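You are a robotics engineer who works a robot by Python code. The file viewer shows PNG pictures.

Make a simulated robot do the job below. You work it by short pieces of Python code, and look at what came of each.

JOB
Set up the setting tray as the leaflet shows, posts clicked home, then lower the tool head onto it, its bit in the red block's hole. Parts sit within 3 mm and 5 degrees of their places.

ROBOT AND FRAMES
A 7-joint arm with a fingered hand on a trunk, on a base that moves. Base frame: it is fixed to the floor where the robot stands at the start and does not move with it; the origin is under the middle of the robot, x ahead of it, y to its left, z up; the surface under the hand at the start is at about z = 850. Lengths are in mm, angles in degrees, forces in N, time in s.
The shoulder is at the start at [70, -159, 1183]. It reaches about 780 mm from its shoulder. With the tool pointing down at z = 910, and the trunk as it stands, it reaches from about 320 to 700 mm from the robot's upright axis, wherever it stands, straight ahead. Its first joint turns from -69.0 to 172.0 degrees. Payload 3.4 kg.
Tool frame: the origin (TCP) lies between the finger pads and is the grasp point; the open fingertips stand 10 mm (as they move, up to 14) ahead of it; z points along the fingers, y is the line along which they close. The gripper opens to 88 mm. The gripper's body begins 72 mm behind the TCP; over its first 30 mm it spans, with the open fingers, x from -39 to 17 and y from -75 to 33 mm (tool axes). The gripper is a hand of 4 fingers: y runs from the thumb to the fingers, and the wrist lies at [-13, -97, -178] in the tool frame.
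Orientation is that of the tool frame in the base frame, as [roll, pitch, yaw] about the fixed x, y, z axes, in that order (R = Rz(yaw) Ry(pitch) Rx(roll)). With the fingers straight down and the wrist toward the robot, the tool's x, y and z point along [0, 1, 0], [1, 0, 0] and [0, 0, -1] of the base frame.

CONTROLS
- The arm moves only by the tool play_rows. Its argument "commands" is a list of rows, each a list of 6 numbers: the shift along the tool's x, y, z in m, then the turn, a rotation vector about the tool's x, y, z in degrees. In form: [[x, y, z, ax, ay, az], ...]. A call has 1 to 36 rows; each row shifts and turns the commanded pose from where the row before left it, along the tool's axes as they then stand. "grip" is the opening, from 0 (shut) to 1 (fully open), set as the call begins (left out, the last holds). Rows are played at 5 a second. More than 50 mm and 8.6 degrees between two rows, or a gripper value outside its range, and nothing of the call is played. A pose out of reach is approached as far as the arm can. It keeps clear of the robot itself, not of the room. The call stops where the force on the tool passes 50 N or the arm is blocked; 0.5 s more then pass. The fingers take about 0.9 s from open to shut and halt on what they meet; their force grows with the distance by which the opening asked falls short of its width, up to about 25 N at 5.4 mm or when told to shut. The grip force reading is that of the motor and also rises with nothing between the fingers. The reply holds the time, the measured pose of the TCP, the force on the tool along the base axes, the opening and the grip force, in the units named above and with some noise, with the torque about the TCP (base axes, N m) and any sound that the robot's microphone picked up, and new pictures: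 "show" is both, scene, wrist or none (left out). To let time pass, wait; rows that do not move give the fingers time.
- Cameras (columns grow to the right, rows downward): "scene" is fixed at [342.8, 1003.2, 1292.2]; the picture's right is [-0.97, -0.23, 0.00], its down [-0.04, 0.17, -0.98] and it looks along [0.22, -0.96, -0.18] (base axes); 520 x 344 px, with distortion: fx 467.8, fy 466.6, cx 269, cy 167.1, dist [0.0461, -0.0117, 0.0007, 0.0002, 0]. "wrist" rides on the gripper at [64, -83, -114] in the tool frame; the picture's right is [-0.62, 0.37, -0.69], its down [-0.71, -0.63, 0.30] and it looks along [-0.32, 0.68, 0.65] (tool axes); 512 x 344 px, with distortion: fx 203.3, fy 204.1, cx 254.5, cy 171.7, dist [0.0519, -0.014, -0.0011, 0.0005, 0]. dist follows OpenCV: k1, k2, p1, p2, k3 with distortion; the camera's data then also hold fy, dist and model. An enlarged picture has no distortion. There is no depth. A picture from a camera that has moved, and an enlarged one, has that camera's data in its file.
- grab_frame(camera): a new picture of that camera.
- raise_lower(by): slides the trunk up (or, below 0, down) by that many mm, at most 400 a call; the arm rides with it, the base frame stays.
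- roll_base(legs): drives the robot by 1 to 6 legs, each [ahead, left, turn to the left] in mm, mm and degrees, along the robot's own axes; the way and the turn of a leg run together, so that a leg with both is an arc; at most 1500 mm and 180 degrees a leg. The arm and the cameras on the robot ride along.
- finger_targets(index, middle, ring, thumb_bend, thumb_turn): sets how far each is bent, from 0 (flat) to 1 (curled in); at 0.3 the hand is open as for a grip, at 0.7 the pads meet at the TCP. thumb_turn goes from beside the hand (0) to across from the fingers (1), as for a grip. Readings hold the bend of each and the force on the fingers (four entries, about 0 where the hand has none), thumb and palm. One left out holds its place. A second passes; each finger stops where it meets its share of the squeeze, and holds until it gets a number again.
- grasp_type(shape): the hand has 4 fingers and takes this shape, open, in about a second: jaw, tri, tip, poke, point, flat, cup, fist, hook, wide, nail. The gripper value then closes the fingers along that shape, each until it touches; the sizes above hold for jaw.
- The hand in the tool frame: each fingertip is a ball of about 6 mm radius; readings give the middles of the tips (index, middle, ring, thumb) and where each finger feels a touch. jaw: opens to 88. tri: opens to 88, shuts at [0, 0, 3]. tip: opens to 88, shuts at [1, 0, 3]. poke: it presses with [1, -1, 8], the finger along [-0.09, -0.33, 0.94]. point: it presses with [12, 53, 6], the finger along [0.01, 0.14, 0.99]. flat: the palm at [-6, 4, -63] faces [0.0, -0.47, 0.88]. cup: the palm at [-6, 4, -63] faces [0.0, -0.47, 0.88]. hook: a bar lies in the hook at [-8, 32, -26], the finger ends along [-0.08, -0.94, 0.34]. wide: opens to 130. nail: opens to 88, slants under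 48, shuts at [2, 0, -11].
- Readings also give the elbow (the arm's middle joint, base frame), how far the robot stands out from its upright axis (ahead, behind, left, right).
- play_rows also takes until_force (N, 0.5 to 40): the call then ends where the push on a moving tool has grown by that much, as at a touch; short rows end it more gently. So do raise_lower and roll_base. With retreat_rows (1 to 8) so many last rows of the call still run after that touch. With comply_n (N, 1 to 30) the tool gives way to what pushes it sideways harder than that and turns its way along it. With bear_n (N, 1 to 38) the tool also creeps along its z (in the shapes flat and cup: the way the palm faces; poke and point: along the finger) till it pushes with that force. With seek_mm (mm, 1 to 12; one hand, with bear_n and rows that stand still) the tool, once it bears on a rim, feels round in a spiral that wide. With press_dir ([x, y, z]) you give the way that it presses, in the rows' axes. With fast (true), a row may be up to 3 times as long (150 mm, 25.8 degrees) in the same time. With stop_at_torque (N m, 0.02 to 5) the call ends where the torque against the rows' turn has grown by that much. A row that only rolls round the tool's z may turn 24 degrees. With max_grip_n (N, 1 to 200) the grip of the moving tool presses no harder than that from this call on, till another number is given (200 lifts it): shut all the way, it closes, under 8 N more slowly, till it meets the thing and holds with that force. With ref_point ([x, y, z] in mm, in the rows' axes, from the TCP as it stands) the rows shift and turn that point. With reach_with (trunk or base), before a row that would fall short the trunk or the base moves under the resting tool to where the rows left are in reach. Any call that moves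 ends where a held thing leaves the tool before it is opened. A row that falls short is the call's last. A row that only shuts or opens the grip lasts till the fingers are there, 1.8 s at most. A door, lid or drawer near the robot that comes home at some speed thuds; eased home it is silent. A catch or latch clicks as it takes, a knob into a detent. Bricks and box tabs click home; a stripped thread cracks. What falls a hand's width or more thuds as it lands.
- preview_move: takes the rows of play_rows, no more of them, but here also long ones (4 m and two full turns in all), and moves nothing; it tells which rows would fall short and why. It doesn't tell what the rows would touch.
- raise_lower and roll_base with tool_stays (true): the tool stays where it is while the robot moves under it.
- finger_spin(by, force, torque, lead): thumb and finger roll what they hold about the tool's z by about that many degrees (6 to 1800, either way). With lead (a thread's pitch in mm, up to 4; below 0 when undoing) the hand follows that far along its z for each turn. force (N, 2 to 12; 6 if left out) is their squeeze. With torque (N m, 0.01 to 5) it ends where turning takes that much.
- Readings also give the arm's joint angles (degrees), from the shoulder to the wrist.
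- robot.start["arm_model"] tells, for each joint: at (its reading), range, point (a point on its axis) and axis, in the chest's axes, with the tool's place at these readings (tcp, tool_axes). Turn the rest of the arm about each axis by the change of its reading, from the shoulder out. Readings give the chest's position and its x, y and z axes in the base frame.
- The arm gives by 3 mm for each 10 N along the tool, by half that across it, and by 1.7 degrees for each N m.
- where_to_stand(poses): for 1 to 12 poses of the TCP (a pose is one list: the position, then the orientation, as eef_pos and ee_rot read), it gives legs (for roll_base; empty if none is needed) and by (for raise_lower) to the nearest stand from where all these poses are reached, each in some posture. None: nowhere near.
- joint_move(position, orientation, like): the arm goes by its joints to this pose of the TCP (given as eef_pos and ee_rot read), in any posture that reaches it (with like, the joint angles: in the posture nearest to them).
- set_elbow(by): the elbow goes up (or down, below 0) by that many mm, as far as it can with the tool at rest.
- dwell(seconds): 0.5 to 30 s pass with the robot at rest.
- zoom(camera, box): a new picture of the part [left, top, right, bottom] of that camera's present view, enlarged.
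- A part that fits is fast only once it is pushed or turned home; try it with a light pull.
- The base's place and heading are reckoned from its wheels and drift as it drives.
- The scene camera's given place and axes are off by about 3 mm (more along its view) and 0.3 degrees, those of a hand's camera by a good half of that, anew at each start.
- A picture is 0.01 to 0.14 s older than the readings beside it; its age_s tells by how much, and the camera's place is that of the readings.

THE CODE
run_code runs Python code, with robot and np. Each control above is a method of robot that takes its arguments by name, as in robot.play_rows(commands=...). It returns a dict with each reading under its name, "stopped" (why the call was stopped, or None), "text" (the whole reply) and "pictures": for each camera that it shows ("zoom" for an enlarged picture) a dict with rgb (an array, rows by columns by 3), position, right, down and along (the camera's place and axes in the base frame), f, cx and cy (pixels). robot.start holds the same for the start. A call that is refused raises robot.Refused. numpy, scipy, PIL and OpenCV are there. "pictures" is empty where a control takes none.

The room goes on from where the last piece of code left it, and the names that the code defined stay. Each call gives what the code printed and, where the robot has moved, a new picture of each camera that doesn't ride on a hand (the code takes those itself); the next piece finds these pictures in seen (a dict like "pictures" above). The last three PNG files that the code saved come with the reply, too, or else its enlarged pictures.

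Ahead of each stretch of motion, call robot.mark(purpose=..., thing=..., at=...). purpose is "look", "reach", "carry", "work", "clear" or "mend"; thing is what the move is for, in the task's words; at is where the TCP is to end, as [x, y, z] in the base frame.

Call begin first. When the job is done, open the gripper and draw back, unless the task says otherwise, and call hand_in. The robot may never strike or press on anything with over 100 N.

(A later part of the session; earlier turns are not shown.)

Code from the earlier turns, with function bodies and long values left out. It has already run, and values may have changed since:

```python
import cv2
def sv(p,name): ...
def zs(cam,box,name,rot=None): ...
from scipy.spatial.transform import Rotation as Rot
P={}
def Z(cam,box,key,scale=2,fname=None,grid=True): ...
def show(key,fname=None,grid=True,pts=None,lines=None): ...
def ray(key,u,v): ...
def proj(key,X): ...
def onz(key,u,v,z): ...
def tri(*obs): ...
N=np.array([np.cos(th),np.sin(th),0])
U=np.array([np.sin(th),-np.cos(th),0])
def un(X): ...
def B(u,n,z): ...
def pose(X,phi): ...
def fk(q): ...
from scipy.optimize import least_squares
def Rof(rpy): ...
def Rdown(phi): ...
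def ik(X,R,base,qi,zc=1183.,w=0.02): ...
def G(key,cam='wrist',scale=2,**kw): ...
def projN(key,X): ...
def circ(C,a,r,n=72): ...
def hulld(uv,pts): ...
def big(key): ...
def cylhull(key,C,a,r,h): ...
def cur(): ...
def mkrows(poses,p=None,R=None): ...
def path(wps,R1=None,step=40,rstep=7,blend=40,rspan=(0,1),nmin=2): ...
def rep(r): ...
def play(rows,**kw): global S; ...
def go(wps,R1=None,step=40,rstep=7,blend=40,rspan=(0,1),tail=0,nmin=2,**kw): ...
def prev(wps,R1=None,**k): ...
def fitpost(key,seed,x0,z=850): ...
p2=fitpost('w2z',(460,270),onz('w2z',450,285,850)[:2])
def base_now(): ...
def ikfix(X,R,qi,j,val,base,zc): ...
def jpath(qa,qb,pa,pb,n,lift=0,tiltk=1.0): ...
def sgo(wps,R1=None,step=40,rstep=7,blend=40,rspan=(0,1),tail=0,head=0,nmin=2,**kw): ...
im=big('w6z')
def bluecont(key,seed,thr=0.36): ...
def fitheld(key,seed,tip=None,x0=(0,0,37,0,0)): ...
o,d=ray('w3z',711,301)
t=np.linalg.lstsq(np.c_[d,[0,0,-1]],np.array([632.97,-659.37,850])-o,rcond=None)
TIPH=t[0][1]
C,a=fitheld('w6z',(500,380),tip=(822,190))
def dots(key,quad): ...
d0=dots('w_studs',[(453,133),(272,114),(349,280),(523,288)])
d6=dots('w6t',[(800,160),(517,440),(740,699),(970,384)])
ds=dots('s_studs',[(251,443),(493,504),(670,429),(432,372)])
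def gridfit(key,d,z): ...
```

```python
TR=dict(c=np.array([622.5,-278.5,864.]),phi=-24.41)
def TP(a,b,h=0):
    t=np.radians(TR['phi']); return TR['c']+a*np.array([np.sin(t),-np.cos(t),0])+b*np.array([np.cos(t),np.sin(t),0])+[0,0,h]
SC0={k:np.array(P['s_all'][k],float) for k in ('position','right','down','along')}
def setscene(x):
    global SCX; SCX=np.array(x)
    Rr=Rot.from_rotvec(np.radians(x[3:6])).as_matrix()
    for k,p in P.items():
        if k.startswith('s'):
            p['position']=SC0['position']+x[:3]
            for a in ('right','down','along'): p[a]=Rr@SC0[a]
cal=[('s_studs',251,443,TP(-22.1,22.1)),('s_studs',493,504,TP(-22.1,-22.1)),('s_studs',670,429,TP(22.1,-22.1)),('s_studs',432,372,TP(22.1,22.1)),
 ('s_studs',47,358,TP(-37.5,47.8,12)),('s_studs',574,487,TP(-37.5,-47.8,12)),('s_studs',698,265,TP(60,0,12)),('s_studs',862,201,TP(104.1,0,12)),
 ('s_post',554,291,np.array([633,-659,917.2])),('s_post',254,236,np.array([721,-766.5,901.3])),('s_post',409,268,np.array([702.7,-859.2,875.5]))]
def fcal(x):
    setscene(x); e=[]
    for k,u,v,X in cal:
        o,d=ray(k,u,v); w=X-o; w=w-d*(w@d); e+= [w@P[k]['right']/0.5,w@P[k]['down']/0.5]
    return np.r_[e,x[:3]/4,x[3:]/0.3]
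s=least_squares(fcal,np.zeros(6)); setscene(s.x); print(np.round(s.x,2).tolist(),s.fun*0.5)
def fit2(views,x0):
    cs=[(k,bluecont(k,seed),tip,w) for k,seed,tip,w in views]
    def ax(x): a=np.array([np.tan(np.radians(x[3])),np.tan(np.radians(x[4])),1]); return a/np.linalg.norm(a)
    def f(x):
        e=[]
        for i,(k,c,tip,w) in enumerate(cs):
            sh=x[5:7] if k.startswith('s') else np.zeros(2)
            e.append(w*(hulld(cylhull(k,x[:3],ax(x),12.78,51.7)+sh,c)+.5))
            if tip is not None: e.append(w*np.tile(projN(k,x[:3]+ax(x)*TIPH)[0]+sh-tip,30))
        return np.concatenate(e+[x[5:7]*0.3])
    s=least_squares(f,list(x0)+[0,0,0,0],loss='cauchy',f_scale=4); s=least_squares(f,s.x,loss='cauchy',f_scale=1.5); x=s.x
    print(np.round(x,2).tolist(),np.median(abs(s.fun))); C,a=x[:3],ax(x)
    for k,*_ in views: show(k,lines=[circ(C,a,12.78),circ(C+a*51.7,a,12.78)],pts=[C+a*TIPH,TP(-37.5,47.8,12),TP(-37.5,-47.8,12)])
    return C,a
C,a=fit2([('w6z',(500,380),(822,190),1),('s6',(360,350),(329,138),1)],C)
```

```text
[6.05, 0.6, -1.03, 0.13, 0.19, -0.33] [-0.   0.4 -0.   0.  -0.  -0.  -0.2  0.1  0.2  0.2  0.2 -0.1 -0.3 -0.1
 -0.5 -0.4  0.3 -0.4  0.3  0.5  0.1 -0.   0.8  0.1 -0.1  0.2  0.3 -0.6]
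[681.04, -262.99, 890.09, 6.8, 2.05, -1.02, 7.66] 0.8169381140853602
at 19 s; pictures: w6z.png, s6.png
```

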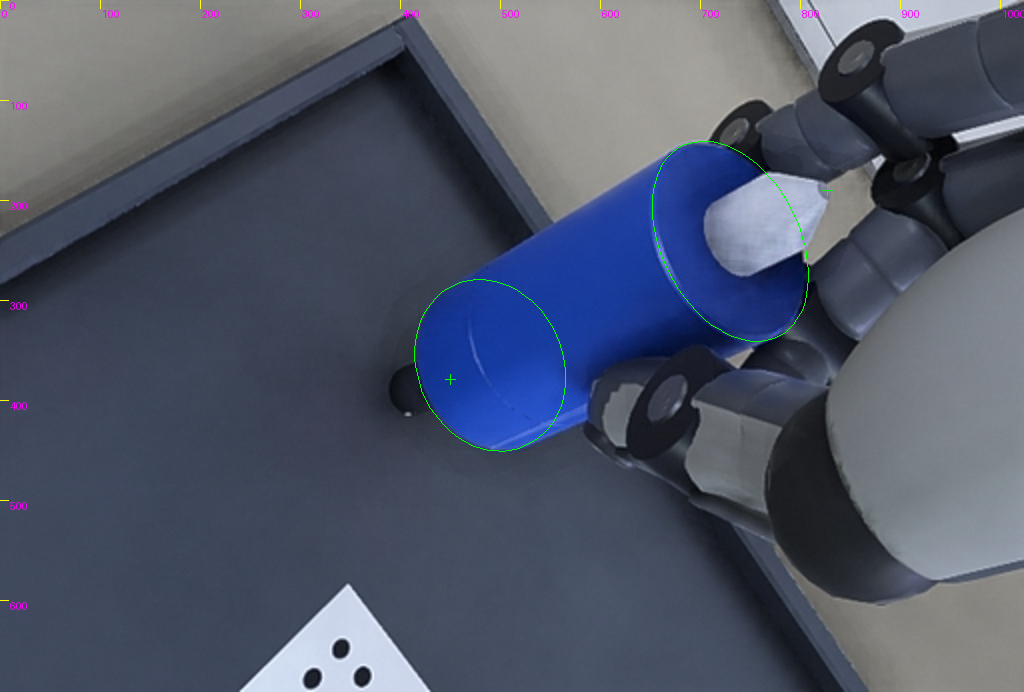

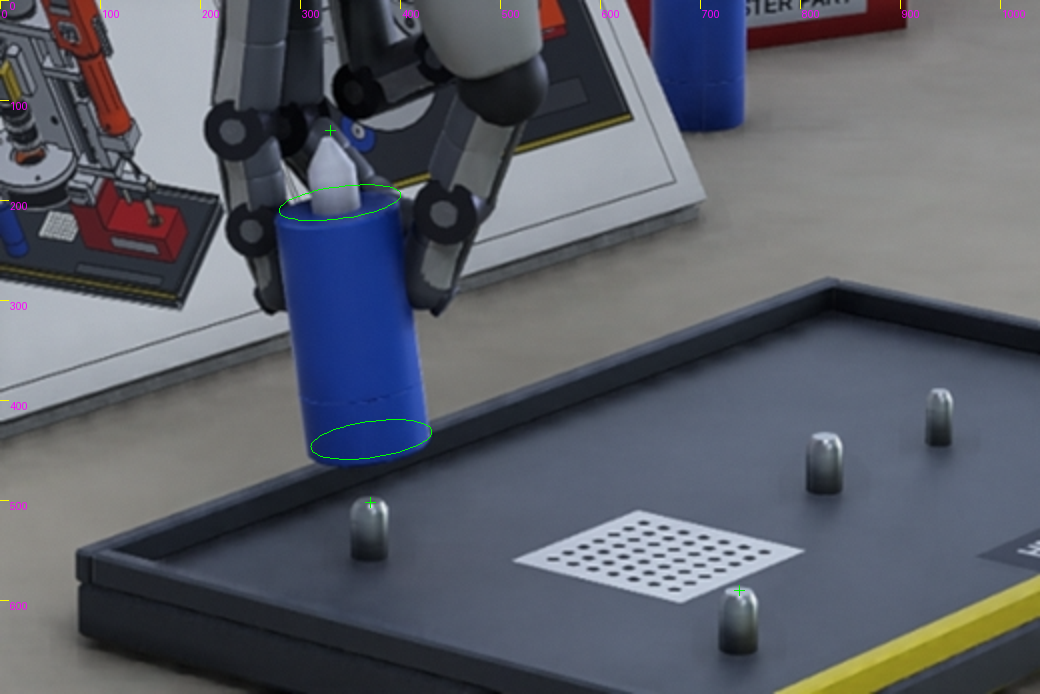

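```python
def align(C,a,Ct):
    p,R=cur(); ax_=np.cross(a,[0,0,1]); dR=Rot.from_rotvec(ax_/np.linalg.norm(ax_)*np.arccos(a[2])).as_matrix()
    return np.array(Ct)+dR@(p-C), dR@R
stF=np.array([681.7,-264.2,864])
pt,Rt=align(C,a,stF+[0,0,15]); print(pt)
p,R=cur(); Ctool=R.T@(C-p); atool=R.T@a
sgo([pt],Rt,step=6,rstep=3,tail=2)
p=Z('wrist',[130,150,290,270],'w7z'); p=Z('scene',[235,190,295,240],'s7')
p,R=cur(); print('pred',p+R@Ctool)
tw=projN('w7z',p+R@(Ctool+atool*TIPH))[0]
C,a=fit2([('w7z',(500,380),None,1),('s7',(370,400),None,1)],p+R@Ctool)
```

```text
[ 676.7 -272.3  914. ]
6 rows
t 20.0 stopped None pos [675.2, -272.3, 913.0] un [-28.4 727.5 913. ] rot [173.8, -3.1, 78.1] 
 F [-0.7, -1.3, -0.6] T [0.01, -0.02, 0.02] w 5.6 gf 24.8 ff [20.5, 0.0, 0.1, 0.0, 20.5, 0.0] 
 tips [[7.7, 18.2, 5.5], [-8.1, -6.0, -3.5], [-20.5, -4.5, -55.3], [1.9, -11.3, 1.7]] 
 q [107.5, 17.9, 51.0, 111.2, 47.4, 66.9, -56.1] elbow [512.4, -505.1, 1249.1]
  > mean force: [0.04, -0.18, -0.87]
  > touch: [[8.5, 14.8, 4.6], -, -, [2.8, -8.8, 2.2]]
  > joints allow a turn about the tool's z of: [280.0, -230.0]
pred [ 680.2 -264.1  878. ]
[679.85, -264.76, 878.59, -1.61, 0.55, -22.64, -15.38] 0.7858197470282136
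at 20 s; pictures: scene, w7z.png, s7.png
```

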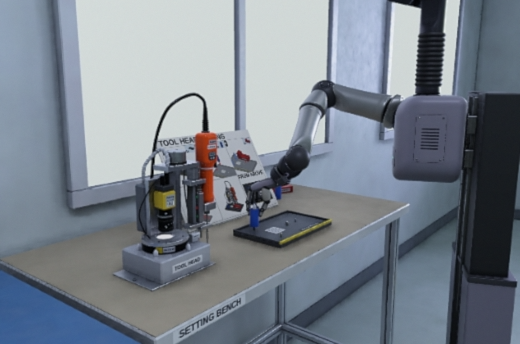

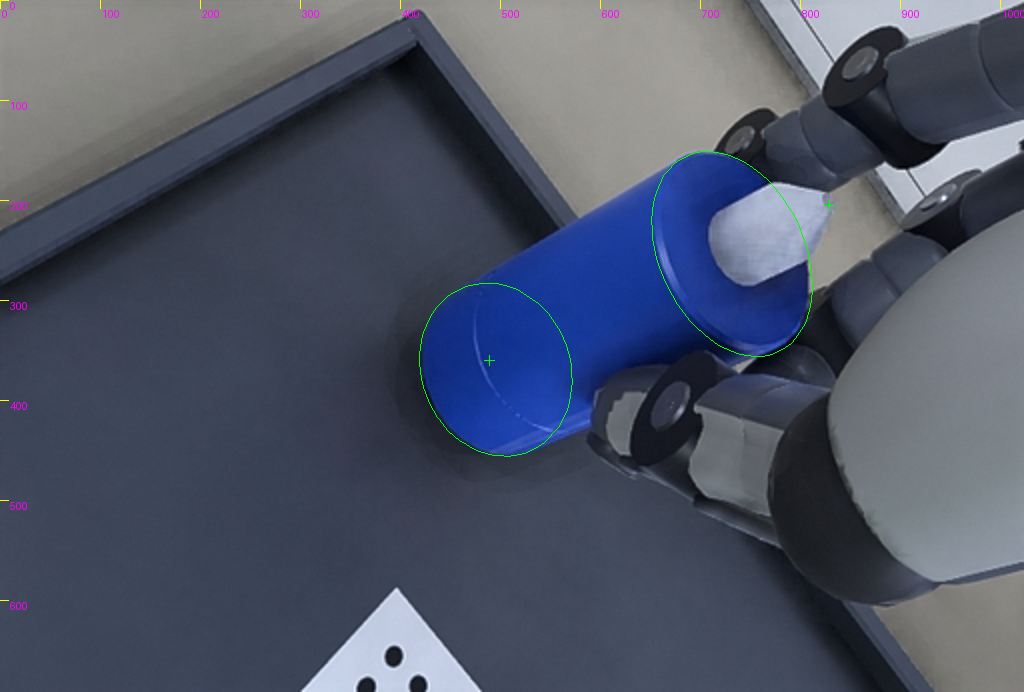

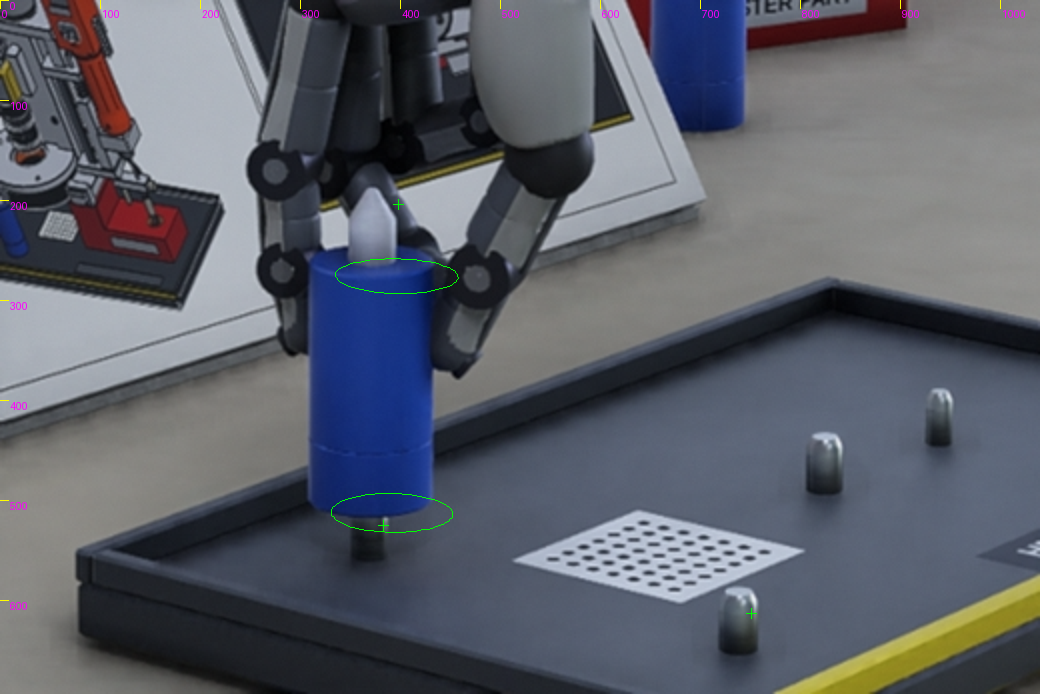

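```python
_Z=Z
def Z(cam,box,key,**k):
    p=_Z(cam,box,key,**k)
    if cam=='scene': setscene(SCX)
    return p
setscene(SCX)
print(onz('w7z',396,589,864),TP(-22.2,22.2))
robot.mark(purpose='work',thing='post',at=[676,-272,898])
p,R=cur()
ps=[(p+np.array([0.8,0.2,-z]),R) for z in (2,5,8,11,14,17)]
play(mkrows(ps),until_force=8)
p=Z('scene',[235,190,295,240],'s8')
```

```text
[ 651. -268.  864.] [ 651.9 -267.5  864. ]
t 22.1 stopped stopped in row 6: the force on the tool changed by as much as was asked; the commanded pose now lies on the row's line, as far along as the tool got pos [675.2, -271.4, 900.9] un [-29.2 727.1 900.9] rot [173.7, -3.3, 78.3] 
 F [-1.0, 1.1, 2.2] T [0.01, 0.02, 0.0] w 5.3 gf 24.7 ff [19.7, 0.0, 0.0, 0.0, 19.1, 0.0] 
 tips [[9.4, 16.7, 5.2], [-8.1, -6.0, -3.5], [-20.5, -4.5, -55.3], [1.0, -11.5, 1.8]] 
 q [106.1, 17.9, 50.9, 110.6, 45.8, 66.8, -55.6] elbow [509.5, -503.3, 1238.4]
  > touch: [[10.1, 13.3, 4.9], -, -, [3.3, -8.4, 3.2]]
  > joints allow a turn about the tool's z of: [280.0, -230.0]
  > heard: snap
  > stopped in row 6: the force on the tool changed by as much as was asked; the commanded pose now lies on the row's line, as far along as the tool got
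at 22 s; pictures: scene, s8.png
```

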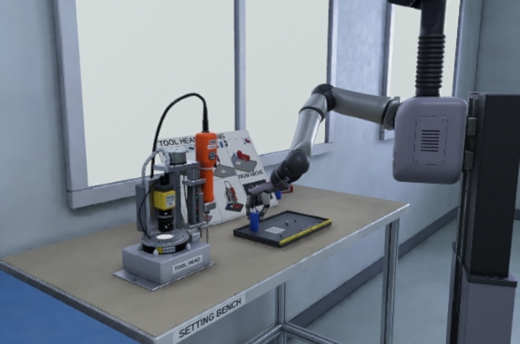

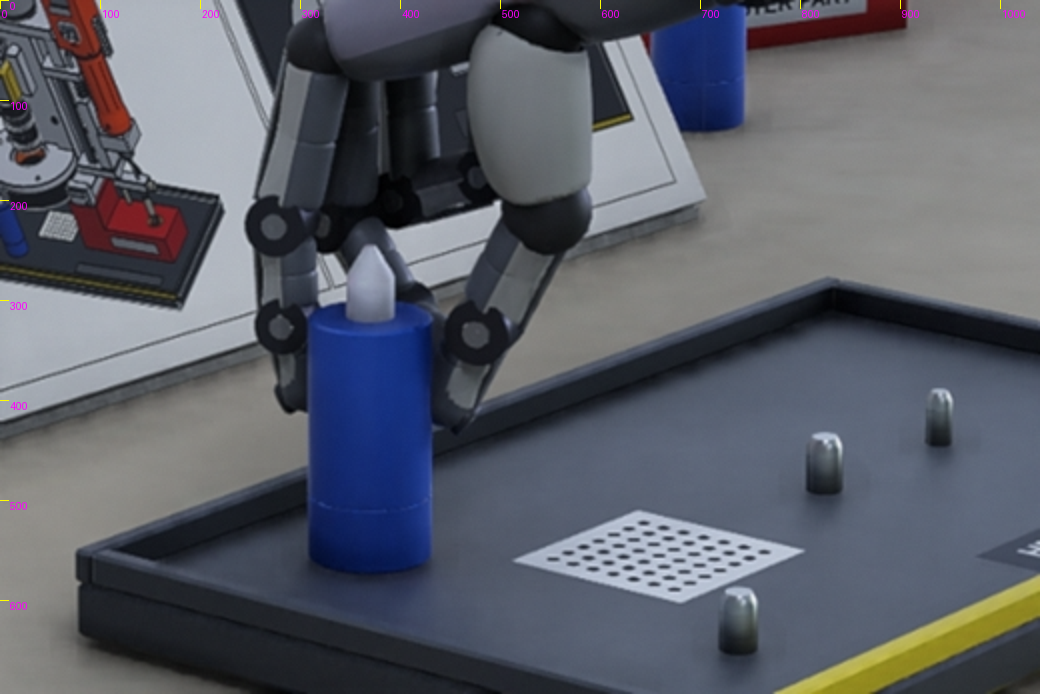

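```python
def vmove(dzs,**kw):
    p,R=cur(); return play(mkrows([(p+np.array([0,0,z]),R) for z in dzs]),**kw)
vmove([-1.5,-3,-4,-4,-4])
vmove([2.5,5,6.5,6.5,6.5])
p=Z('scene',[235,190,295,240],'s9')
```

```text
t 23.1 stopped None pos [676.3, -273.8, 900.1] un [-27.5 729.1 900.1] rot [173.4, -3.4, 78.4] 
 F [-0.8, -0.3, 8.2] T [0.05, 0.0, 0.02] w 5.1 gf 24.5 ff [19.2, 0.1, 0.0, 0.0, 20.3, 0.0] 
 tips [[9.3, 15.9, 4.9], [-8.1, -6.0, -3.5], [-20.5, -4.5, -55.3], [0.2, -12.0, 2.6]] 
 q [105.9, 18.0, 50.6, 110.5, 45.0, 66.5, -55.3] elbow [510.3, -502.1, 1237.6]
  > mean force: [0.2, 0.7, 7.59]
  > touch: [[10.2, 13.6, 5.3], -, -, [2.1, -8.7, 1.9]]
  > joints allow a turn about the tool's z of: [280.0, -230.0]
t 24.7 stopped None pos [680.4, -279.8, 900.4] un [-23.7 735.3 900.4] rot [173.6, -2.9, 77.4] 
 F [4.6, -8.7, -1.6] T [-0.06, 0.03, -0.12] w 0.0 gf 24.9 ff [16.3, 0.0, 0.1, 0.1, 0.5, 0.0] 
 tips [[8.9, 5.3, 2.8], [-7.6, -7.5, -2.0], [-20.5, -4.5, -55.3], [0.8, 6.0, -2.5]] 
 q [106.4, 18.1, 50.5, 110.3, 46.2, 67.1, -55.8] elbow [510.1, -504.3, 1242.0]
  > mean force: [4.0, -8.38, -1.82]
  > touch: [[8.1, 4.2, 2.4], -, -, [6.4, -5.6, -15.0]]
  > joints allow a turn about the tool's z of: [280.0, -230.0]
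at 25 s; pictures: scene, s9.png
```

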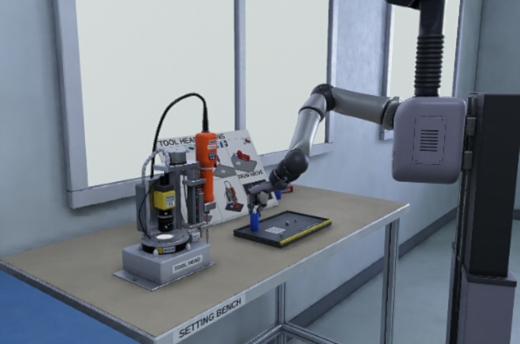

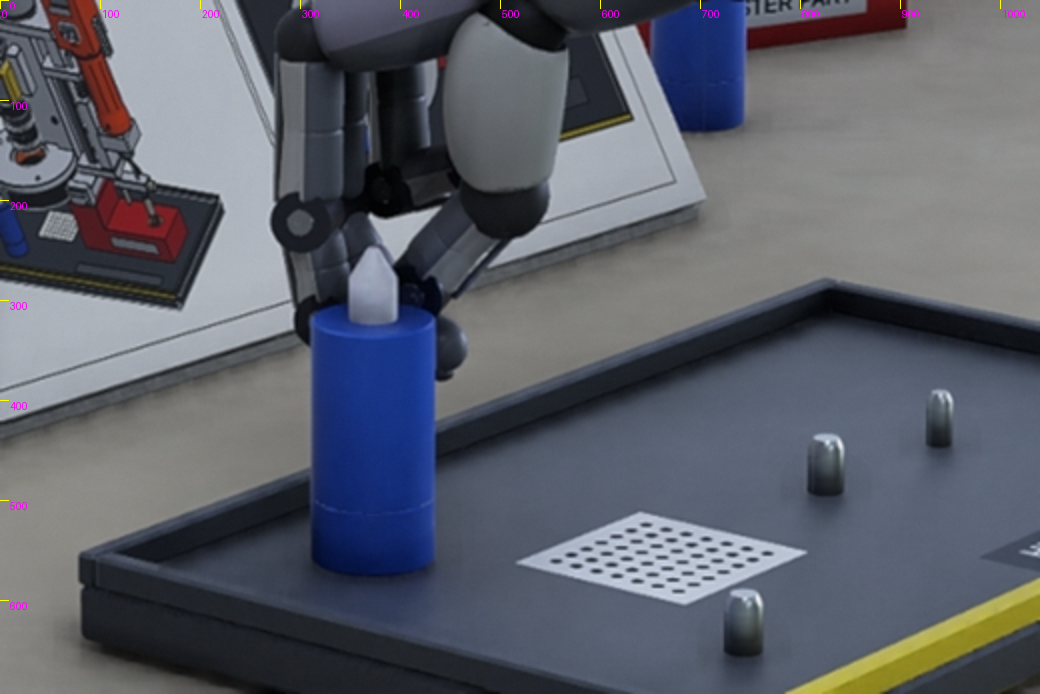

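```python
robot.mark(purpose='clear',thing='post',at=[678,-285,960])
p,R=cur()
ps=[(p+R@np.array([-5,0,0]),R),(p+R@np.array([-8,0,0]),R),(p+R@np.array([-8,0,0])+[0,0,5],R),(p+R@np.array([-8,0,0])+[0,0,22],R),(p+R@np.array([-12,-2,0])+[0,0,45],R),(p+R@np.array([-18,-4,0])+[0,0,58],R)]
play(mkrows(ps),grip=0.7)
r=G('w10'); p=Z('scene',[235,190,295,240],'s10')
```

```text
t 26.6 stopped None pos [669.9, -291.4, 959.3] un [ -8.8 730.5 959.3] rot [173.6, -3.1, 78.0] 
 F [-0.6, -0.4, -0.1] T [0.02, 0.02, -0.03] w 63.0 gf 0.2 ff [0.0, 0.0, 0.1, 0.0, 0.0, 0.1] 
 tips [[7.0, 37.3, 3.2], [-7.2, 37.6, 4.2], [-21.7, -6.0, -46.9], [-0.3, -38.1, 2.9]] 
 q [115.6, 23.3, 52.5, 117.4, 53.0, 67.6, -60.1] elbow [495.9, -526.0, 1280.7]
  > joints allow a turn about the tool's z of: [280.0, -240.0]
at 27 s; pictures: scene, w10.png, s10.png
```

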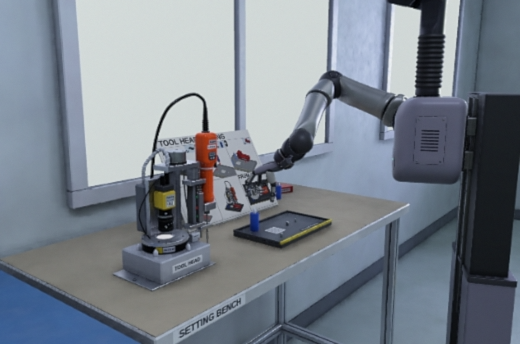

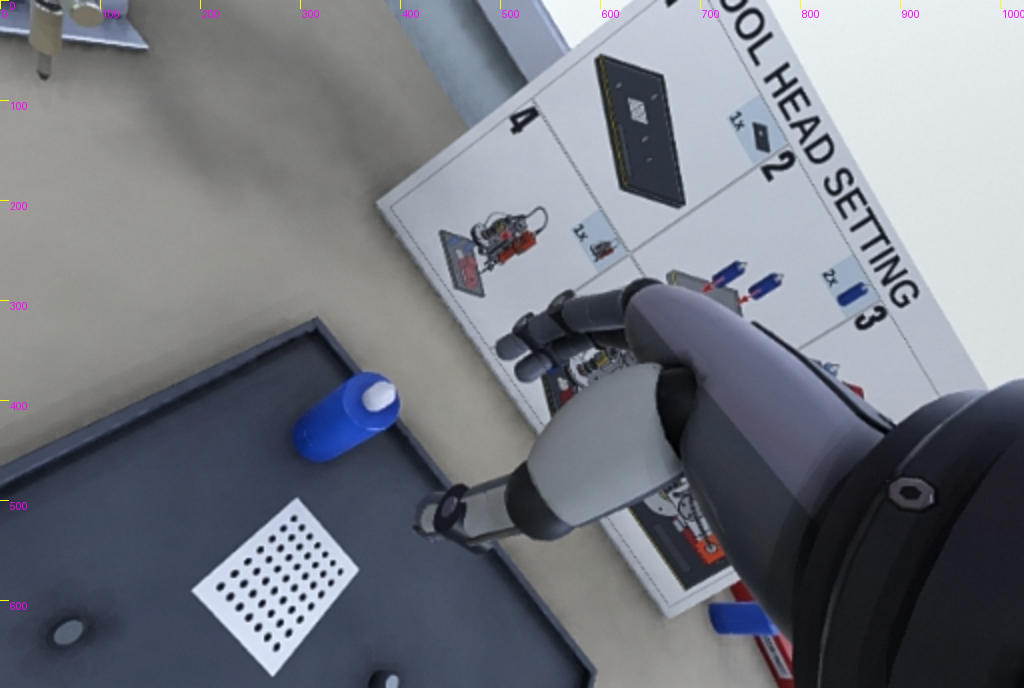

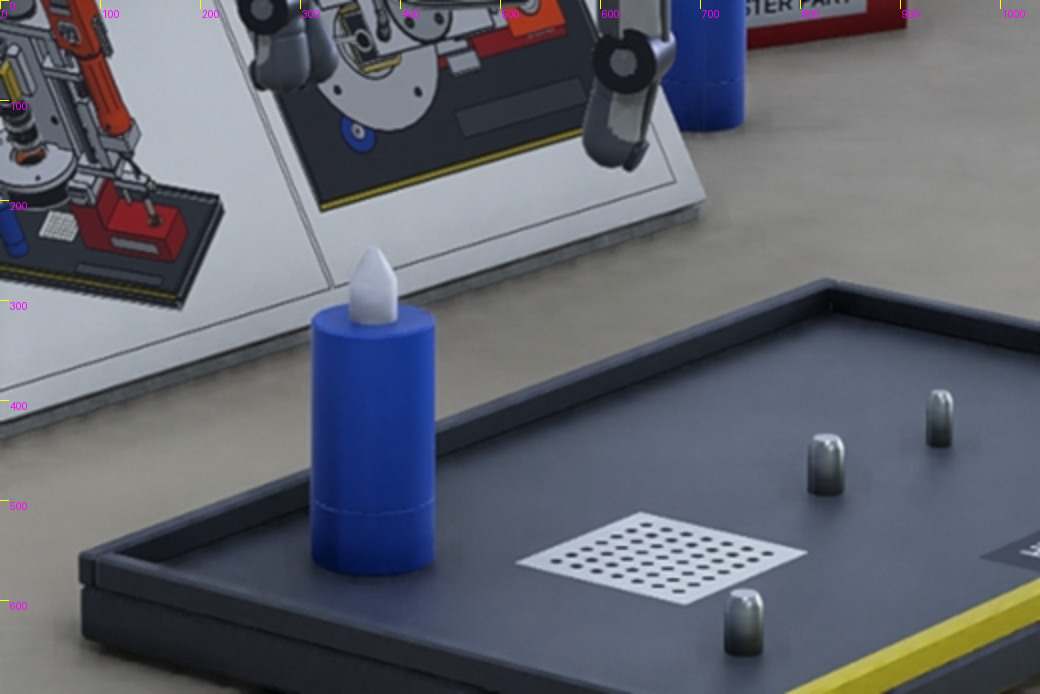

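```python
Z('wrist',[0,0,90,60],'w10bit'); Z('wrist',[10,235,210,344],'w10t')
robot.mark(purpose='reach',thing='post',at=[702,-698,888])
S=robot.grasp_type(shape='jaw'); print(S['fingertips'])
Rp=Rdown(-20)
h2=p2+Rp@np.array([2,0,0])
sgo([B(335,800,968),h2+[0,0,105],h2+[0,0,84]],Rp,step=48,blend=60,rspan=(0,.7),grip=0.52,tail=2)
r=G('w11'); p=Z('wrist',[150,150,310,270],'w11z')
```

```text
[[5.1, 47.0, 3.6], [-9.6, 48.9, 3.4], [-23.0, 41.9, 2.0], [0.7, -50.3, 0.6]]
15 rows
t 30.8 stopped None pos [702.5, -696.7, 934.9] un [347.5 926.4 934.9] rot [179.9, 0.0, 70.3] 
 F [-0.4, -0.4, 0.0] T [0.01, -0.01, 0.0] w 45.0 gf 0.1 ff [0.0, 0.0, 0.0, 0.1, 0.0, 0.0] 
 tips [[4.7, 28.9, 3.4], [-8.1, 28.9, 2.7], [-23.3, 29.3, 1.3], [0.4, -28.7, 2.1]] 
 q [132.9, 69.2, 21.6, 92.1, 71.9, 34.3, -126.9] elbow [340.7, -695.1, 1237.7]
  > mean force: [0.54, -0.26, 0.07]
  > joints allow a turn about the tool's z of: [120.0, -10.0]
at 31 s; pictures: scene, w10t.png, w11.png, w11z.png
```

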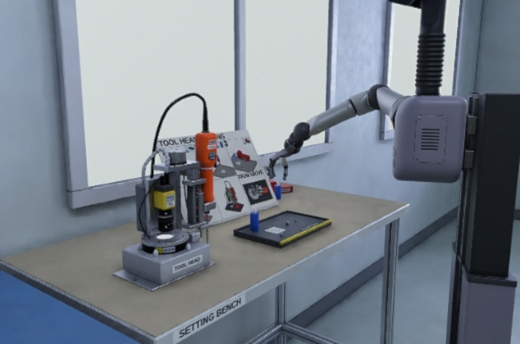

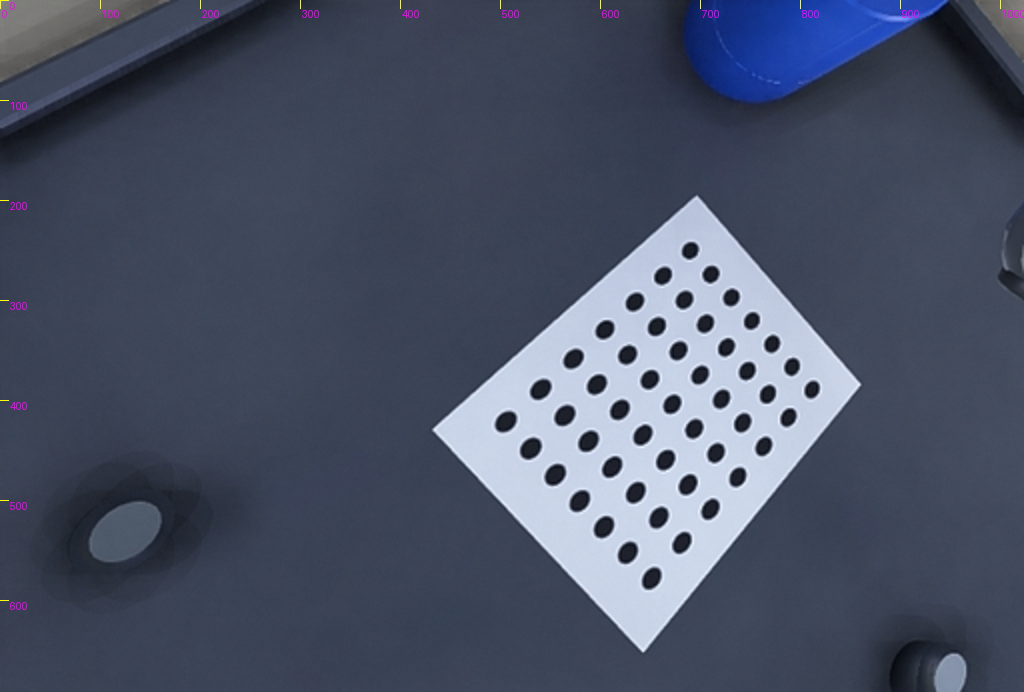

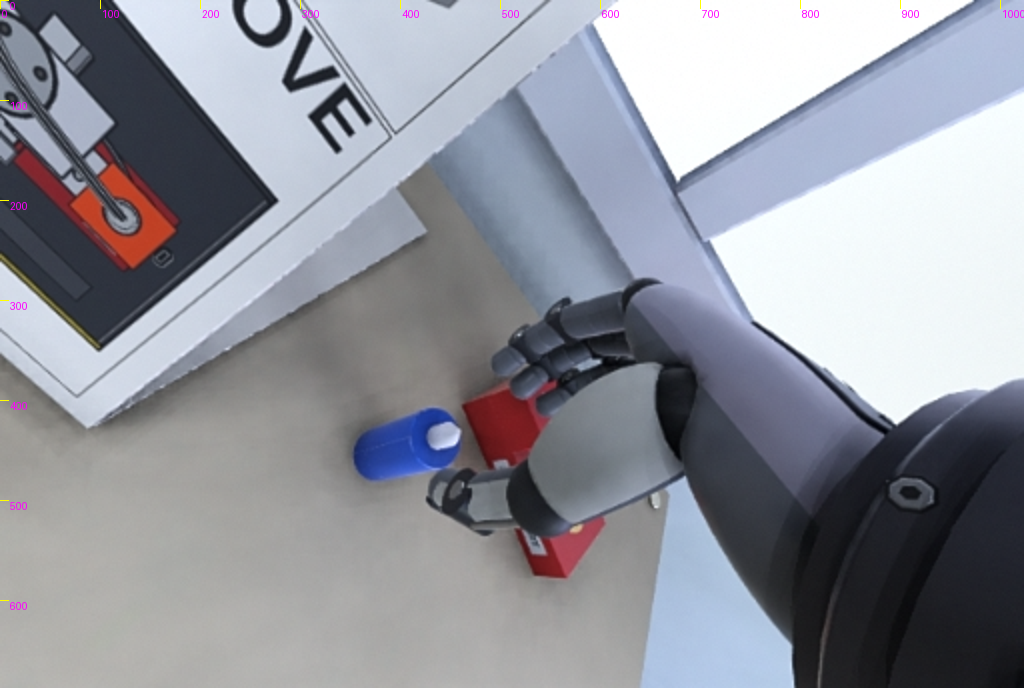

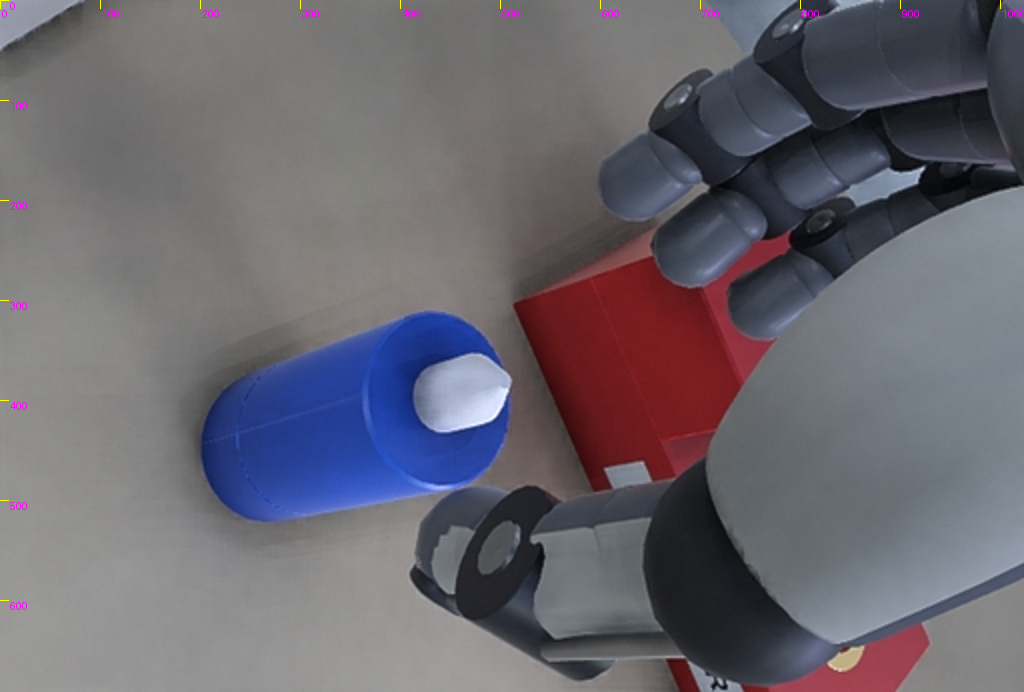

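```python
p2=fitpost('w11z',(280,440),p2[:2])
d10=dots('w10t',[(697,195),(432,430),(643,652),(861,384)]); g,_=gridfit('w10t',d10,864)
TR=dict(c=np.array([g[0],g[1],864.]),phi=np.degrees(g[2])+90); print(TP(-37.5,-47.8,12),onz('w10t',125,531,876),TP(60,0,12),onz('w10t',950,676,876))
h2=p2+Rp@np.array([2.3,0.5,0])
sgo([h2+[0,0,37]],Rp,step=20,tail=2)
p=Z('wrist',[170,150,310,270],'w12z')
x=fitpost('w12z',(400,400),p2[:2])
p,R=cur(); print('post in tool',R.T@(x-p))
```

```text
[703.26, -696.89, 12.52, 51.9] [347.4 927.1 850. ] 0.47309874643008243
   free z [703.9, -697.81, 848.16] 0.49392080334146726
w10t 49 864 [ 622.5 -277.5] phi -23.87 pitch 5.2999 rms 0.017
[ 594.  -223.8  876. ] [ 594.  -223.7  876. ] [ 598.3 -332.3  876. ] [ 598.  -332.4  876. ]
6 rows
t 32.4 stopped None pos [702.6, -695.1, 884.7] un [346.  925.8 884.7] rot [-180.0, -0.2, 69.8] 
 F [0.0, -0.5, -0.3] T [-0.03, -0.02, -0.02] w 45.0 gf 0.1 ff [0.1, 0.0, 0.0, 0.0, 0.0, 0.1] 
 tips [[4.7, 28.9, 3.4], [-8.1, 28.9, 2.7], [-23.3, 29.3, 1.3], [0.4, -28.7, 2.1]] 
 q [122.2, 65.6, 22.7, 89.0, 64.6, 27.1, -116.1] elbow [365.3, -688.7, 1230.2]
  > mean force: [0.27, 0.37, 0.05]
  > joints allow a turn about the tool's z of: [120.0, -10.0]
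[702.39, -697.17, 12.55, 52.23] [348.  926.4 850. ] 0.7238288174453658
   free z [702.69, -697.61, 849.53] 0.8528016075144365
post in tool [-2.1  0.5 34.7]
at 32 s; pictures: scene, w12z.png
```

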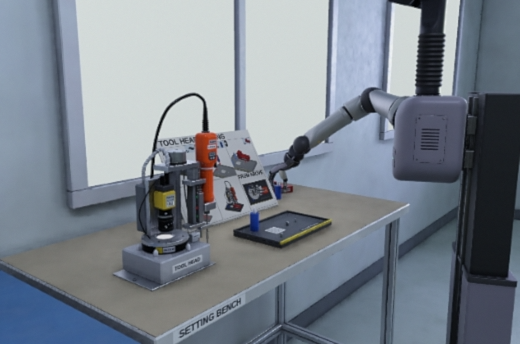

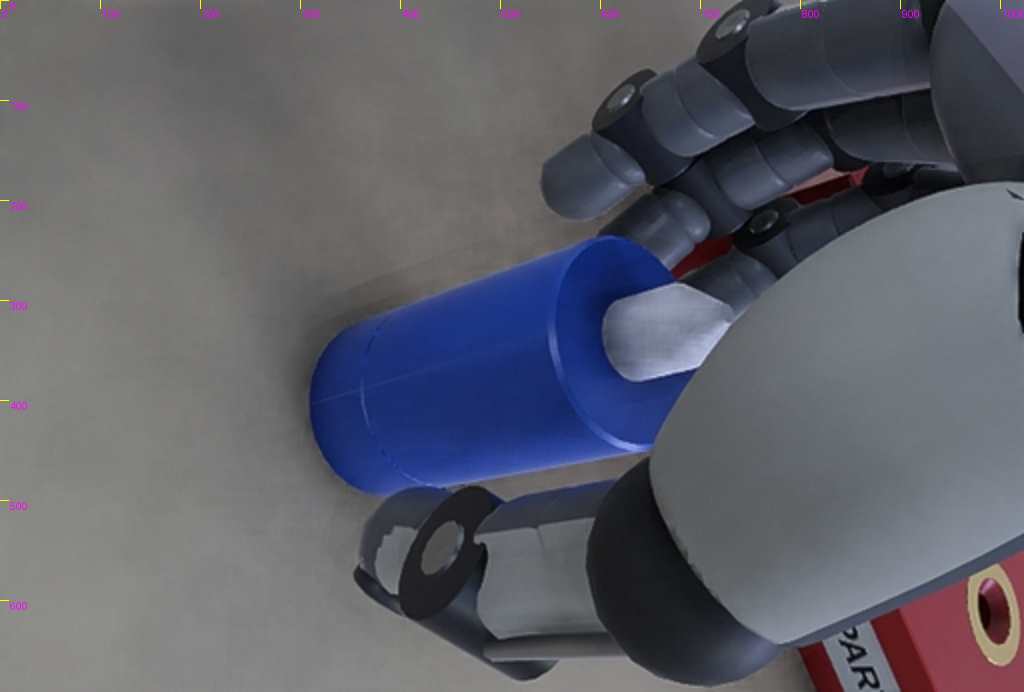

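```python
p,R=cur(); cp=P['w12z']['position']
tips=[p+R@np.array(t) for t in S['fingertips']]
show('w12z',pts=tips,lines=[circ(t,t-cp,6) for t in tips]+[circ(x,[0,0,1],12.75),circ(x+[0,0,52],[0,0,1],12.75)])
print(R.T@(cp-p))
```

```text
[  65.5  -82.6 -115.9]
at 32 s; pictures: w12z.png
```

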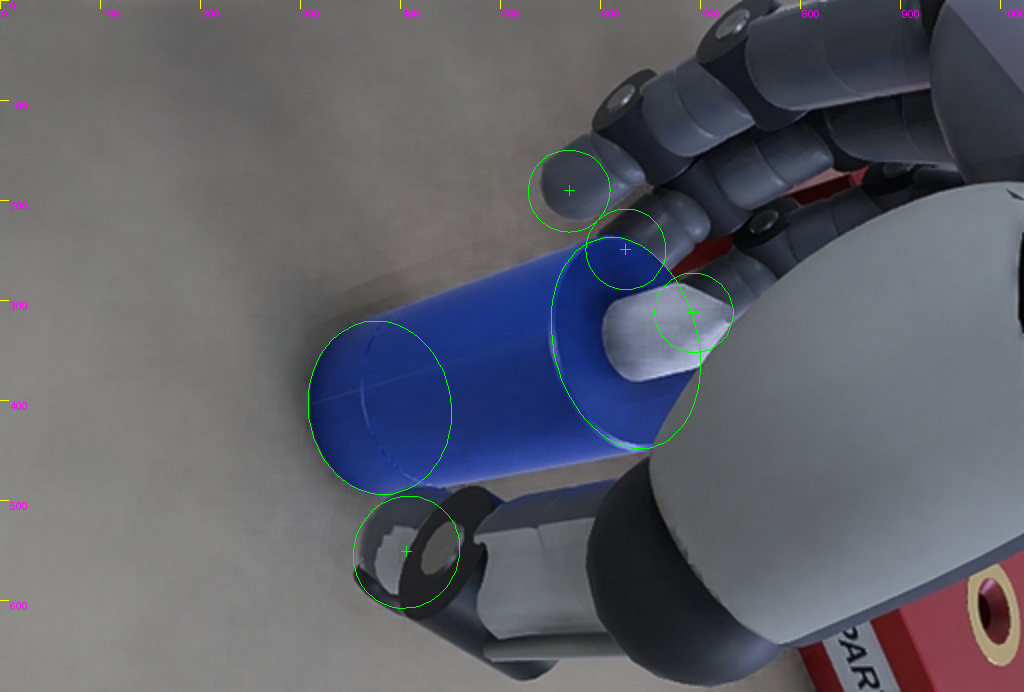

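```python
play([[0.0008,0,-0.001,0,0,0],[0]*6,[0]*6,[0]*6,[0]*6],grip=0.0,max_grip_n=13)
p=Z('wrist',[170,150,310,270],'w13z')
```

```text
t 34.0 stopped None pos [703.4, -694.7, 886.9] un [345.3 926.4 886.9] rot [-180.0, -0.2, 69.8] 
 F [-0.6, 0.1, 0.2] T [0.05, -0.02, 0.02] w 19.1 gf 9.2 ff [3.7, 3.2, 0.1, 0.0, 7.3, 0.0] 
 tips [[5.8, 14.0, 3.7], [-9.2, 14.6, 3.9], [-22.3, 8.9, 0.8], [-0.1, -17.0, 2.0]] 
 q [122.4, 65.5, 22.7, 89.2, 64.6, 27.4, -116.1] elbow [366.6, -690.2, 1229.7]
  > mean force: [0.09, -0.16, 0.18]
  > touch: [[3.5, 11.2, 3.7], [-7.4, 11.3, 3.0], -, [-0.8, -13.3, 1.9]]
  > joints allow a turn about the tool's z of: [120.0, -10.0]
at 34 s; pictures: scene, w13z.png
```

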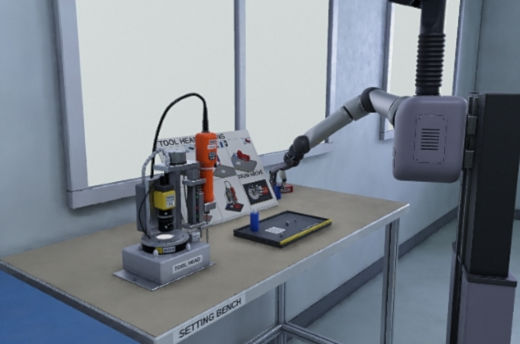

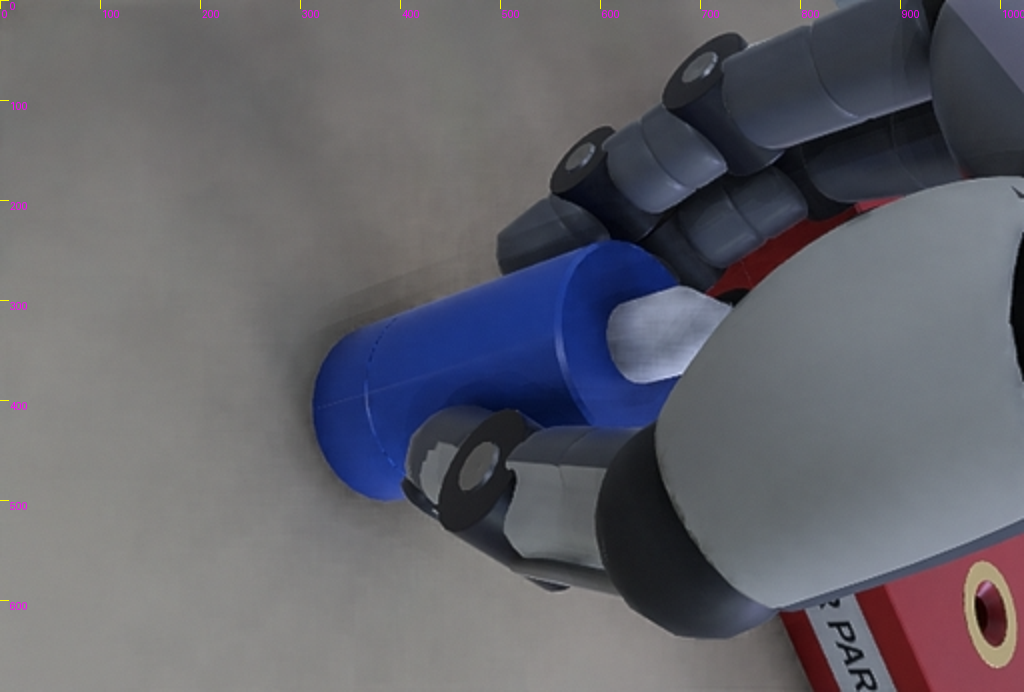

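```python
stN=TP(-37.5,-47.8,0); Rq=Rdown(-4)
p,R=cur()
hov=stN+[0,0,12+36.5+9]-Rq@np.array([-2,-1,0])
robot.mark(purpose='carry',thing='post',at=[float(hov[0]),float(hov[1]),900])
if sgo([p+[-6,2,55],B(335,790,955),hov+[0,-25,28],hov],Rq,step=48,blend=60,rspan=(.1,.9),head=1,tail=2):
    r=G('w14'); p=Z('wrist',[150,150,310,270],'w14z'); p=Z('scene',[250,196,310,246],'s14')
```

```text
18 rows
t 38.7 stopped None pos [595.0, -220.2, 920.4] un [-43.1 633.  920.4] rot [179.9, 0.2, 86.0] 
 F [-1.0, -1.1, -0.7] T [0.01, 0.02, 0.02] w 17.3 gf 13.0 ff [6.5, 5.7, 0.0, 0.0, 11.4, 0.0] 
 tips [[6.5, 13.2, 2.7], [-9.8, 13.9, 2.8], [-23.0, 8.6, 0.2], [1.3, -16.6, 2.2]] 
 q [110.3, 9.9, 55.2, 118.5, 56.4, 70.0, -56.5] elbow [513.7, -464.1, 1269.4]
  > mean force: [0.13, 0.03, -0.65]
  > touch: [[3.6, 9.9, 2.9], [-8.0, 12.1, 2.5], -, [-0.1, -12.8, 2.1]]
  > joints allow a turn about the tool's z of: [310.0, -200.0]
at 39 s; pictures: scene, w14.png, w14z.png, s14.png
```

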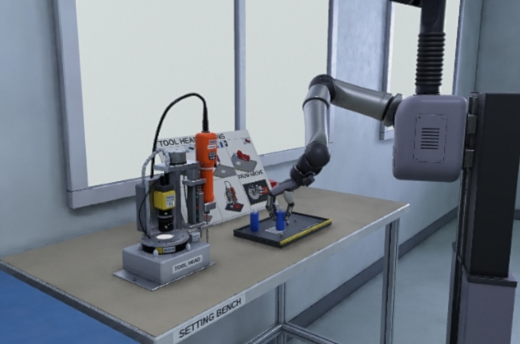

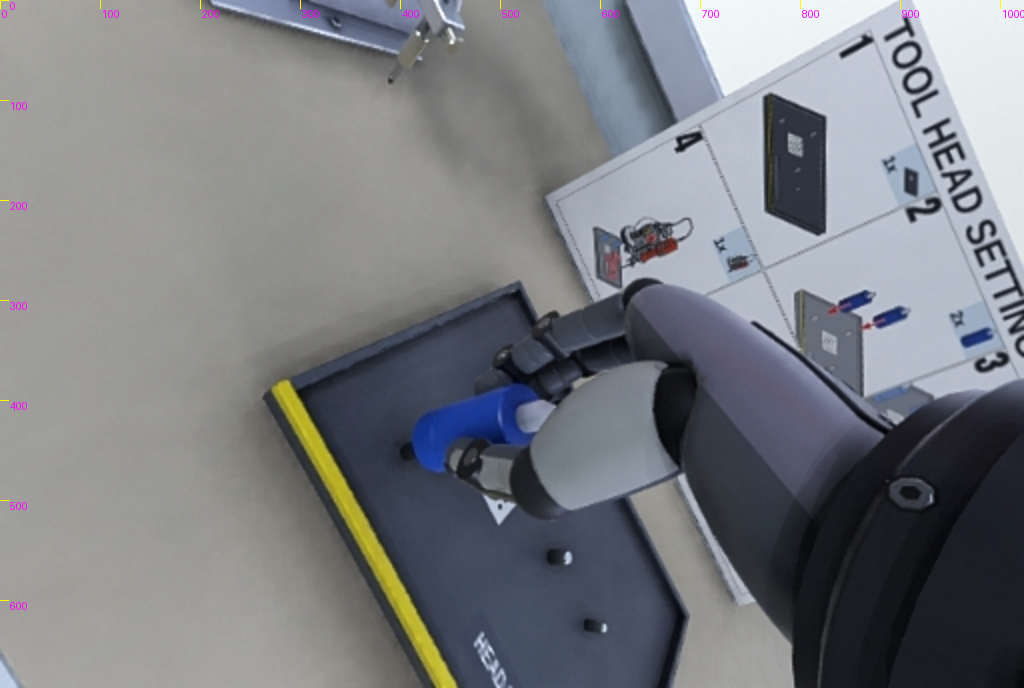

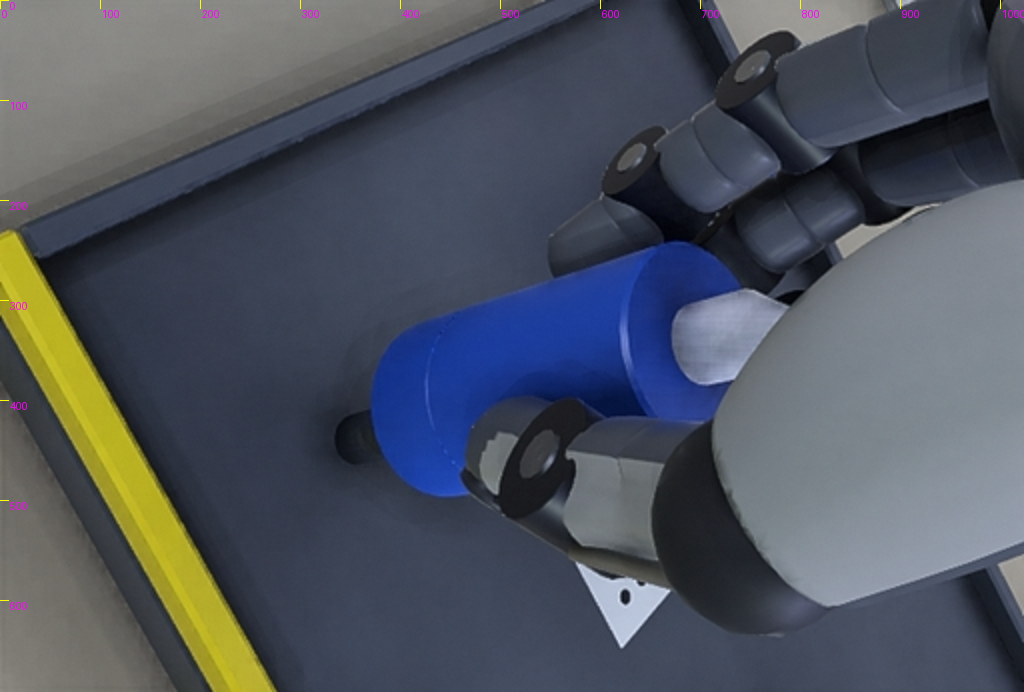

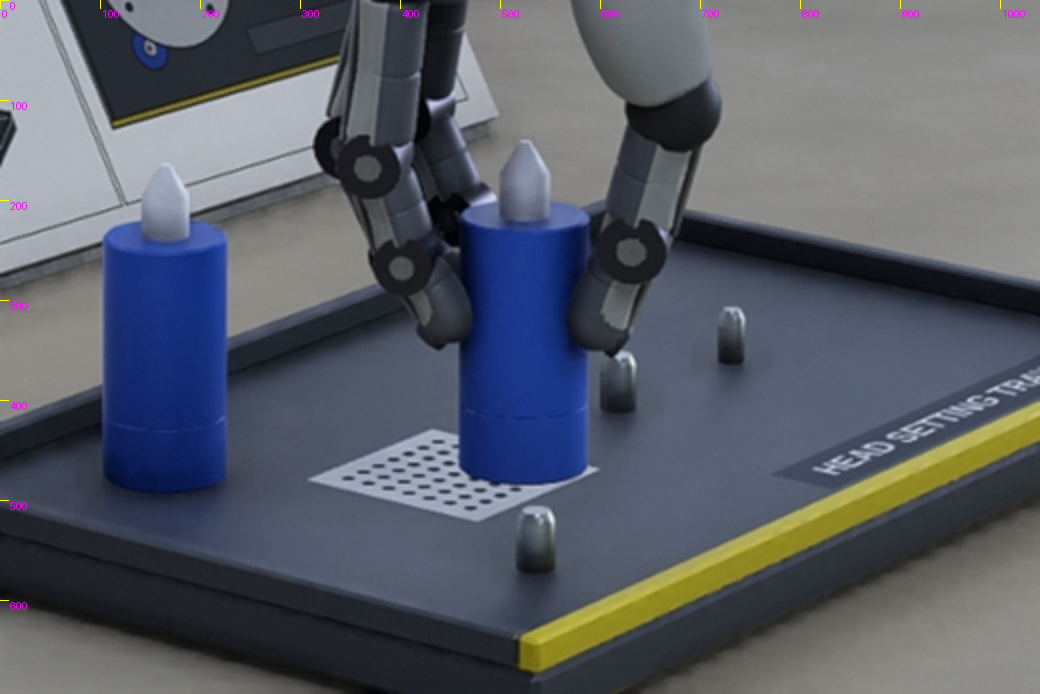

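```python
p,R=cur()
C,a=fit2([('w14z',(450,400),None,1),('s14',(520,400),(525,141),1)],p+R@np.array([-2,-1,36]))
Z('wrist',[185,205,225,245],'w14s'); Z('wrist',[255,255,325,330],'w14p'); Z('wrist',[150,0,250,60],'w14bit')
print(stN,'sq',onz('w14z',621,648,864),TP(22.2,-22.2),'stud',onz('w14z',360,438,864))
print('scene stud',onz('s14',536,511,876),projN('s14',stN+[0,0,12]),projN('s14',C))
```

```text
[594.77, -223.48, 886.9, -0.33, 2.08, -6.5, 4.46] 0.5140429896409842
[ 594.  -223.8  864. ] sq [ 592.4 -288.7  864. ] [ 593.2 -288.8  864. ] stud [ 593.3 -224.   864. ]
scene stud [ 593.1 -222.6  876. ] [[533. 509.]] [[529.2 457.2]]
at 39 s; pictures: w14s.png, w14p.png, w14bit.png
```

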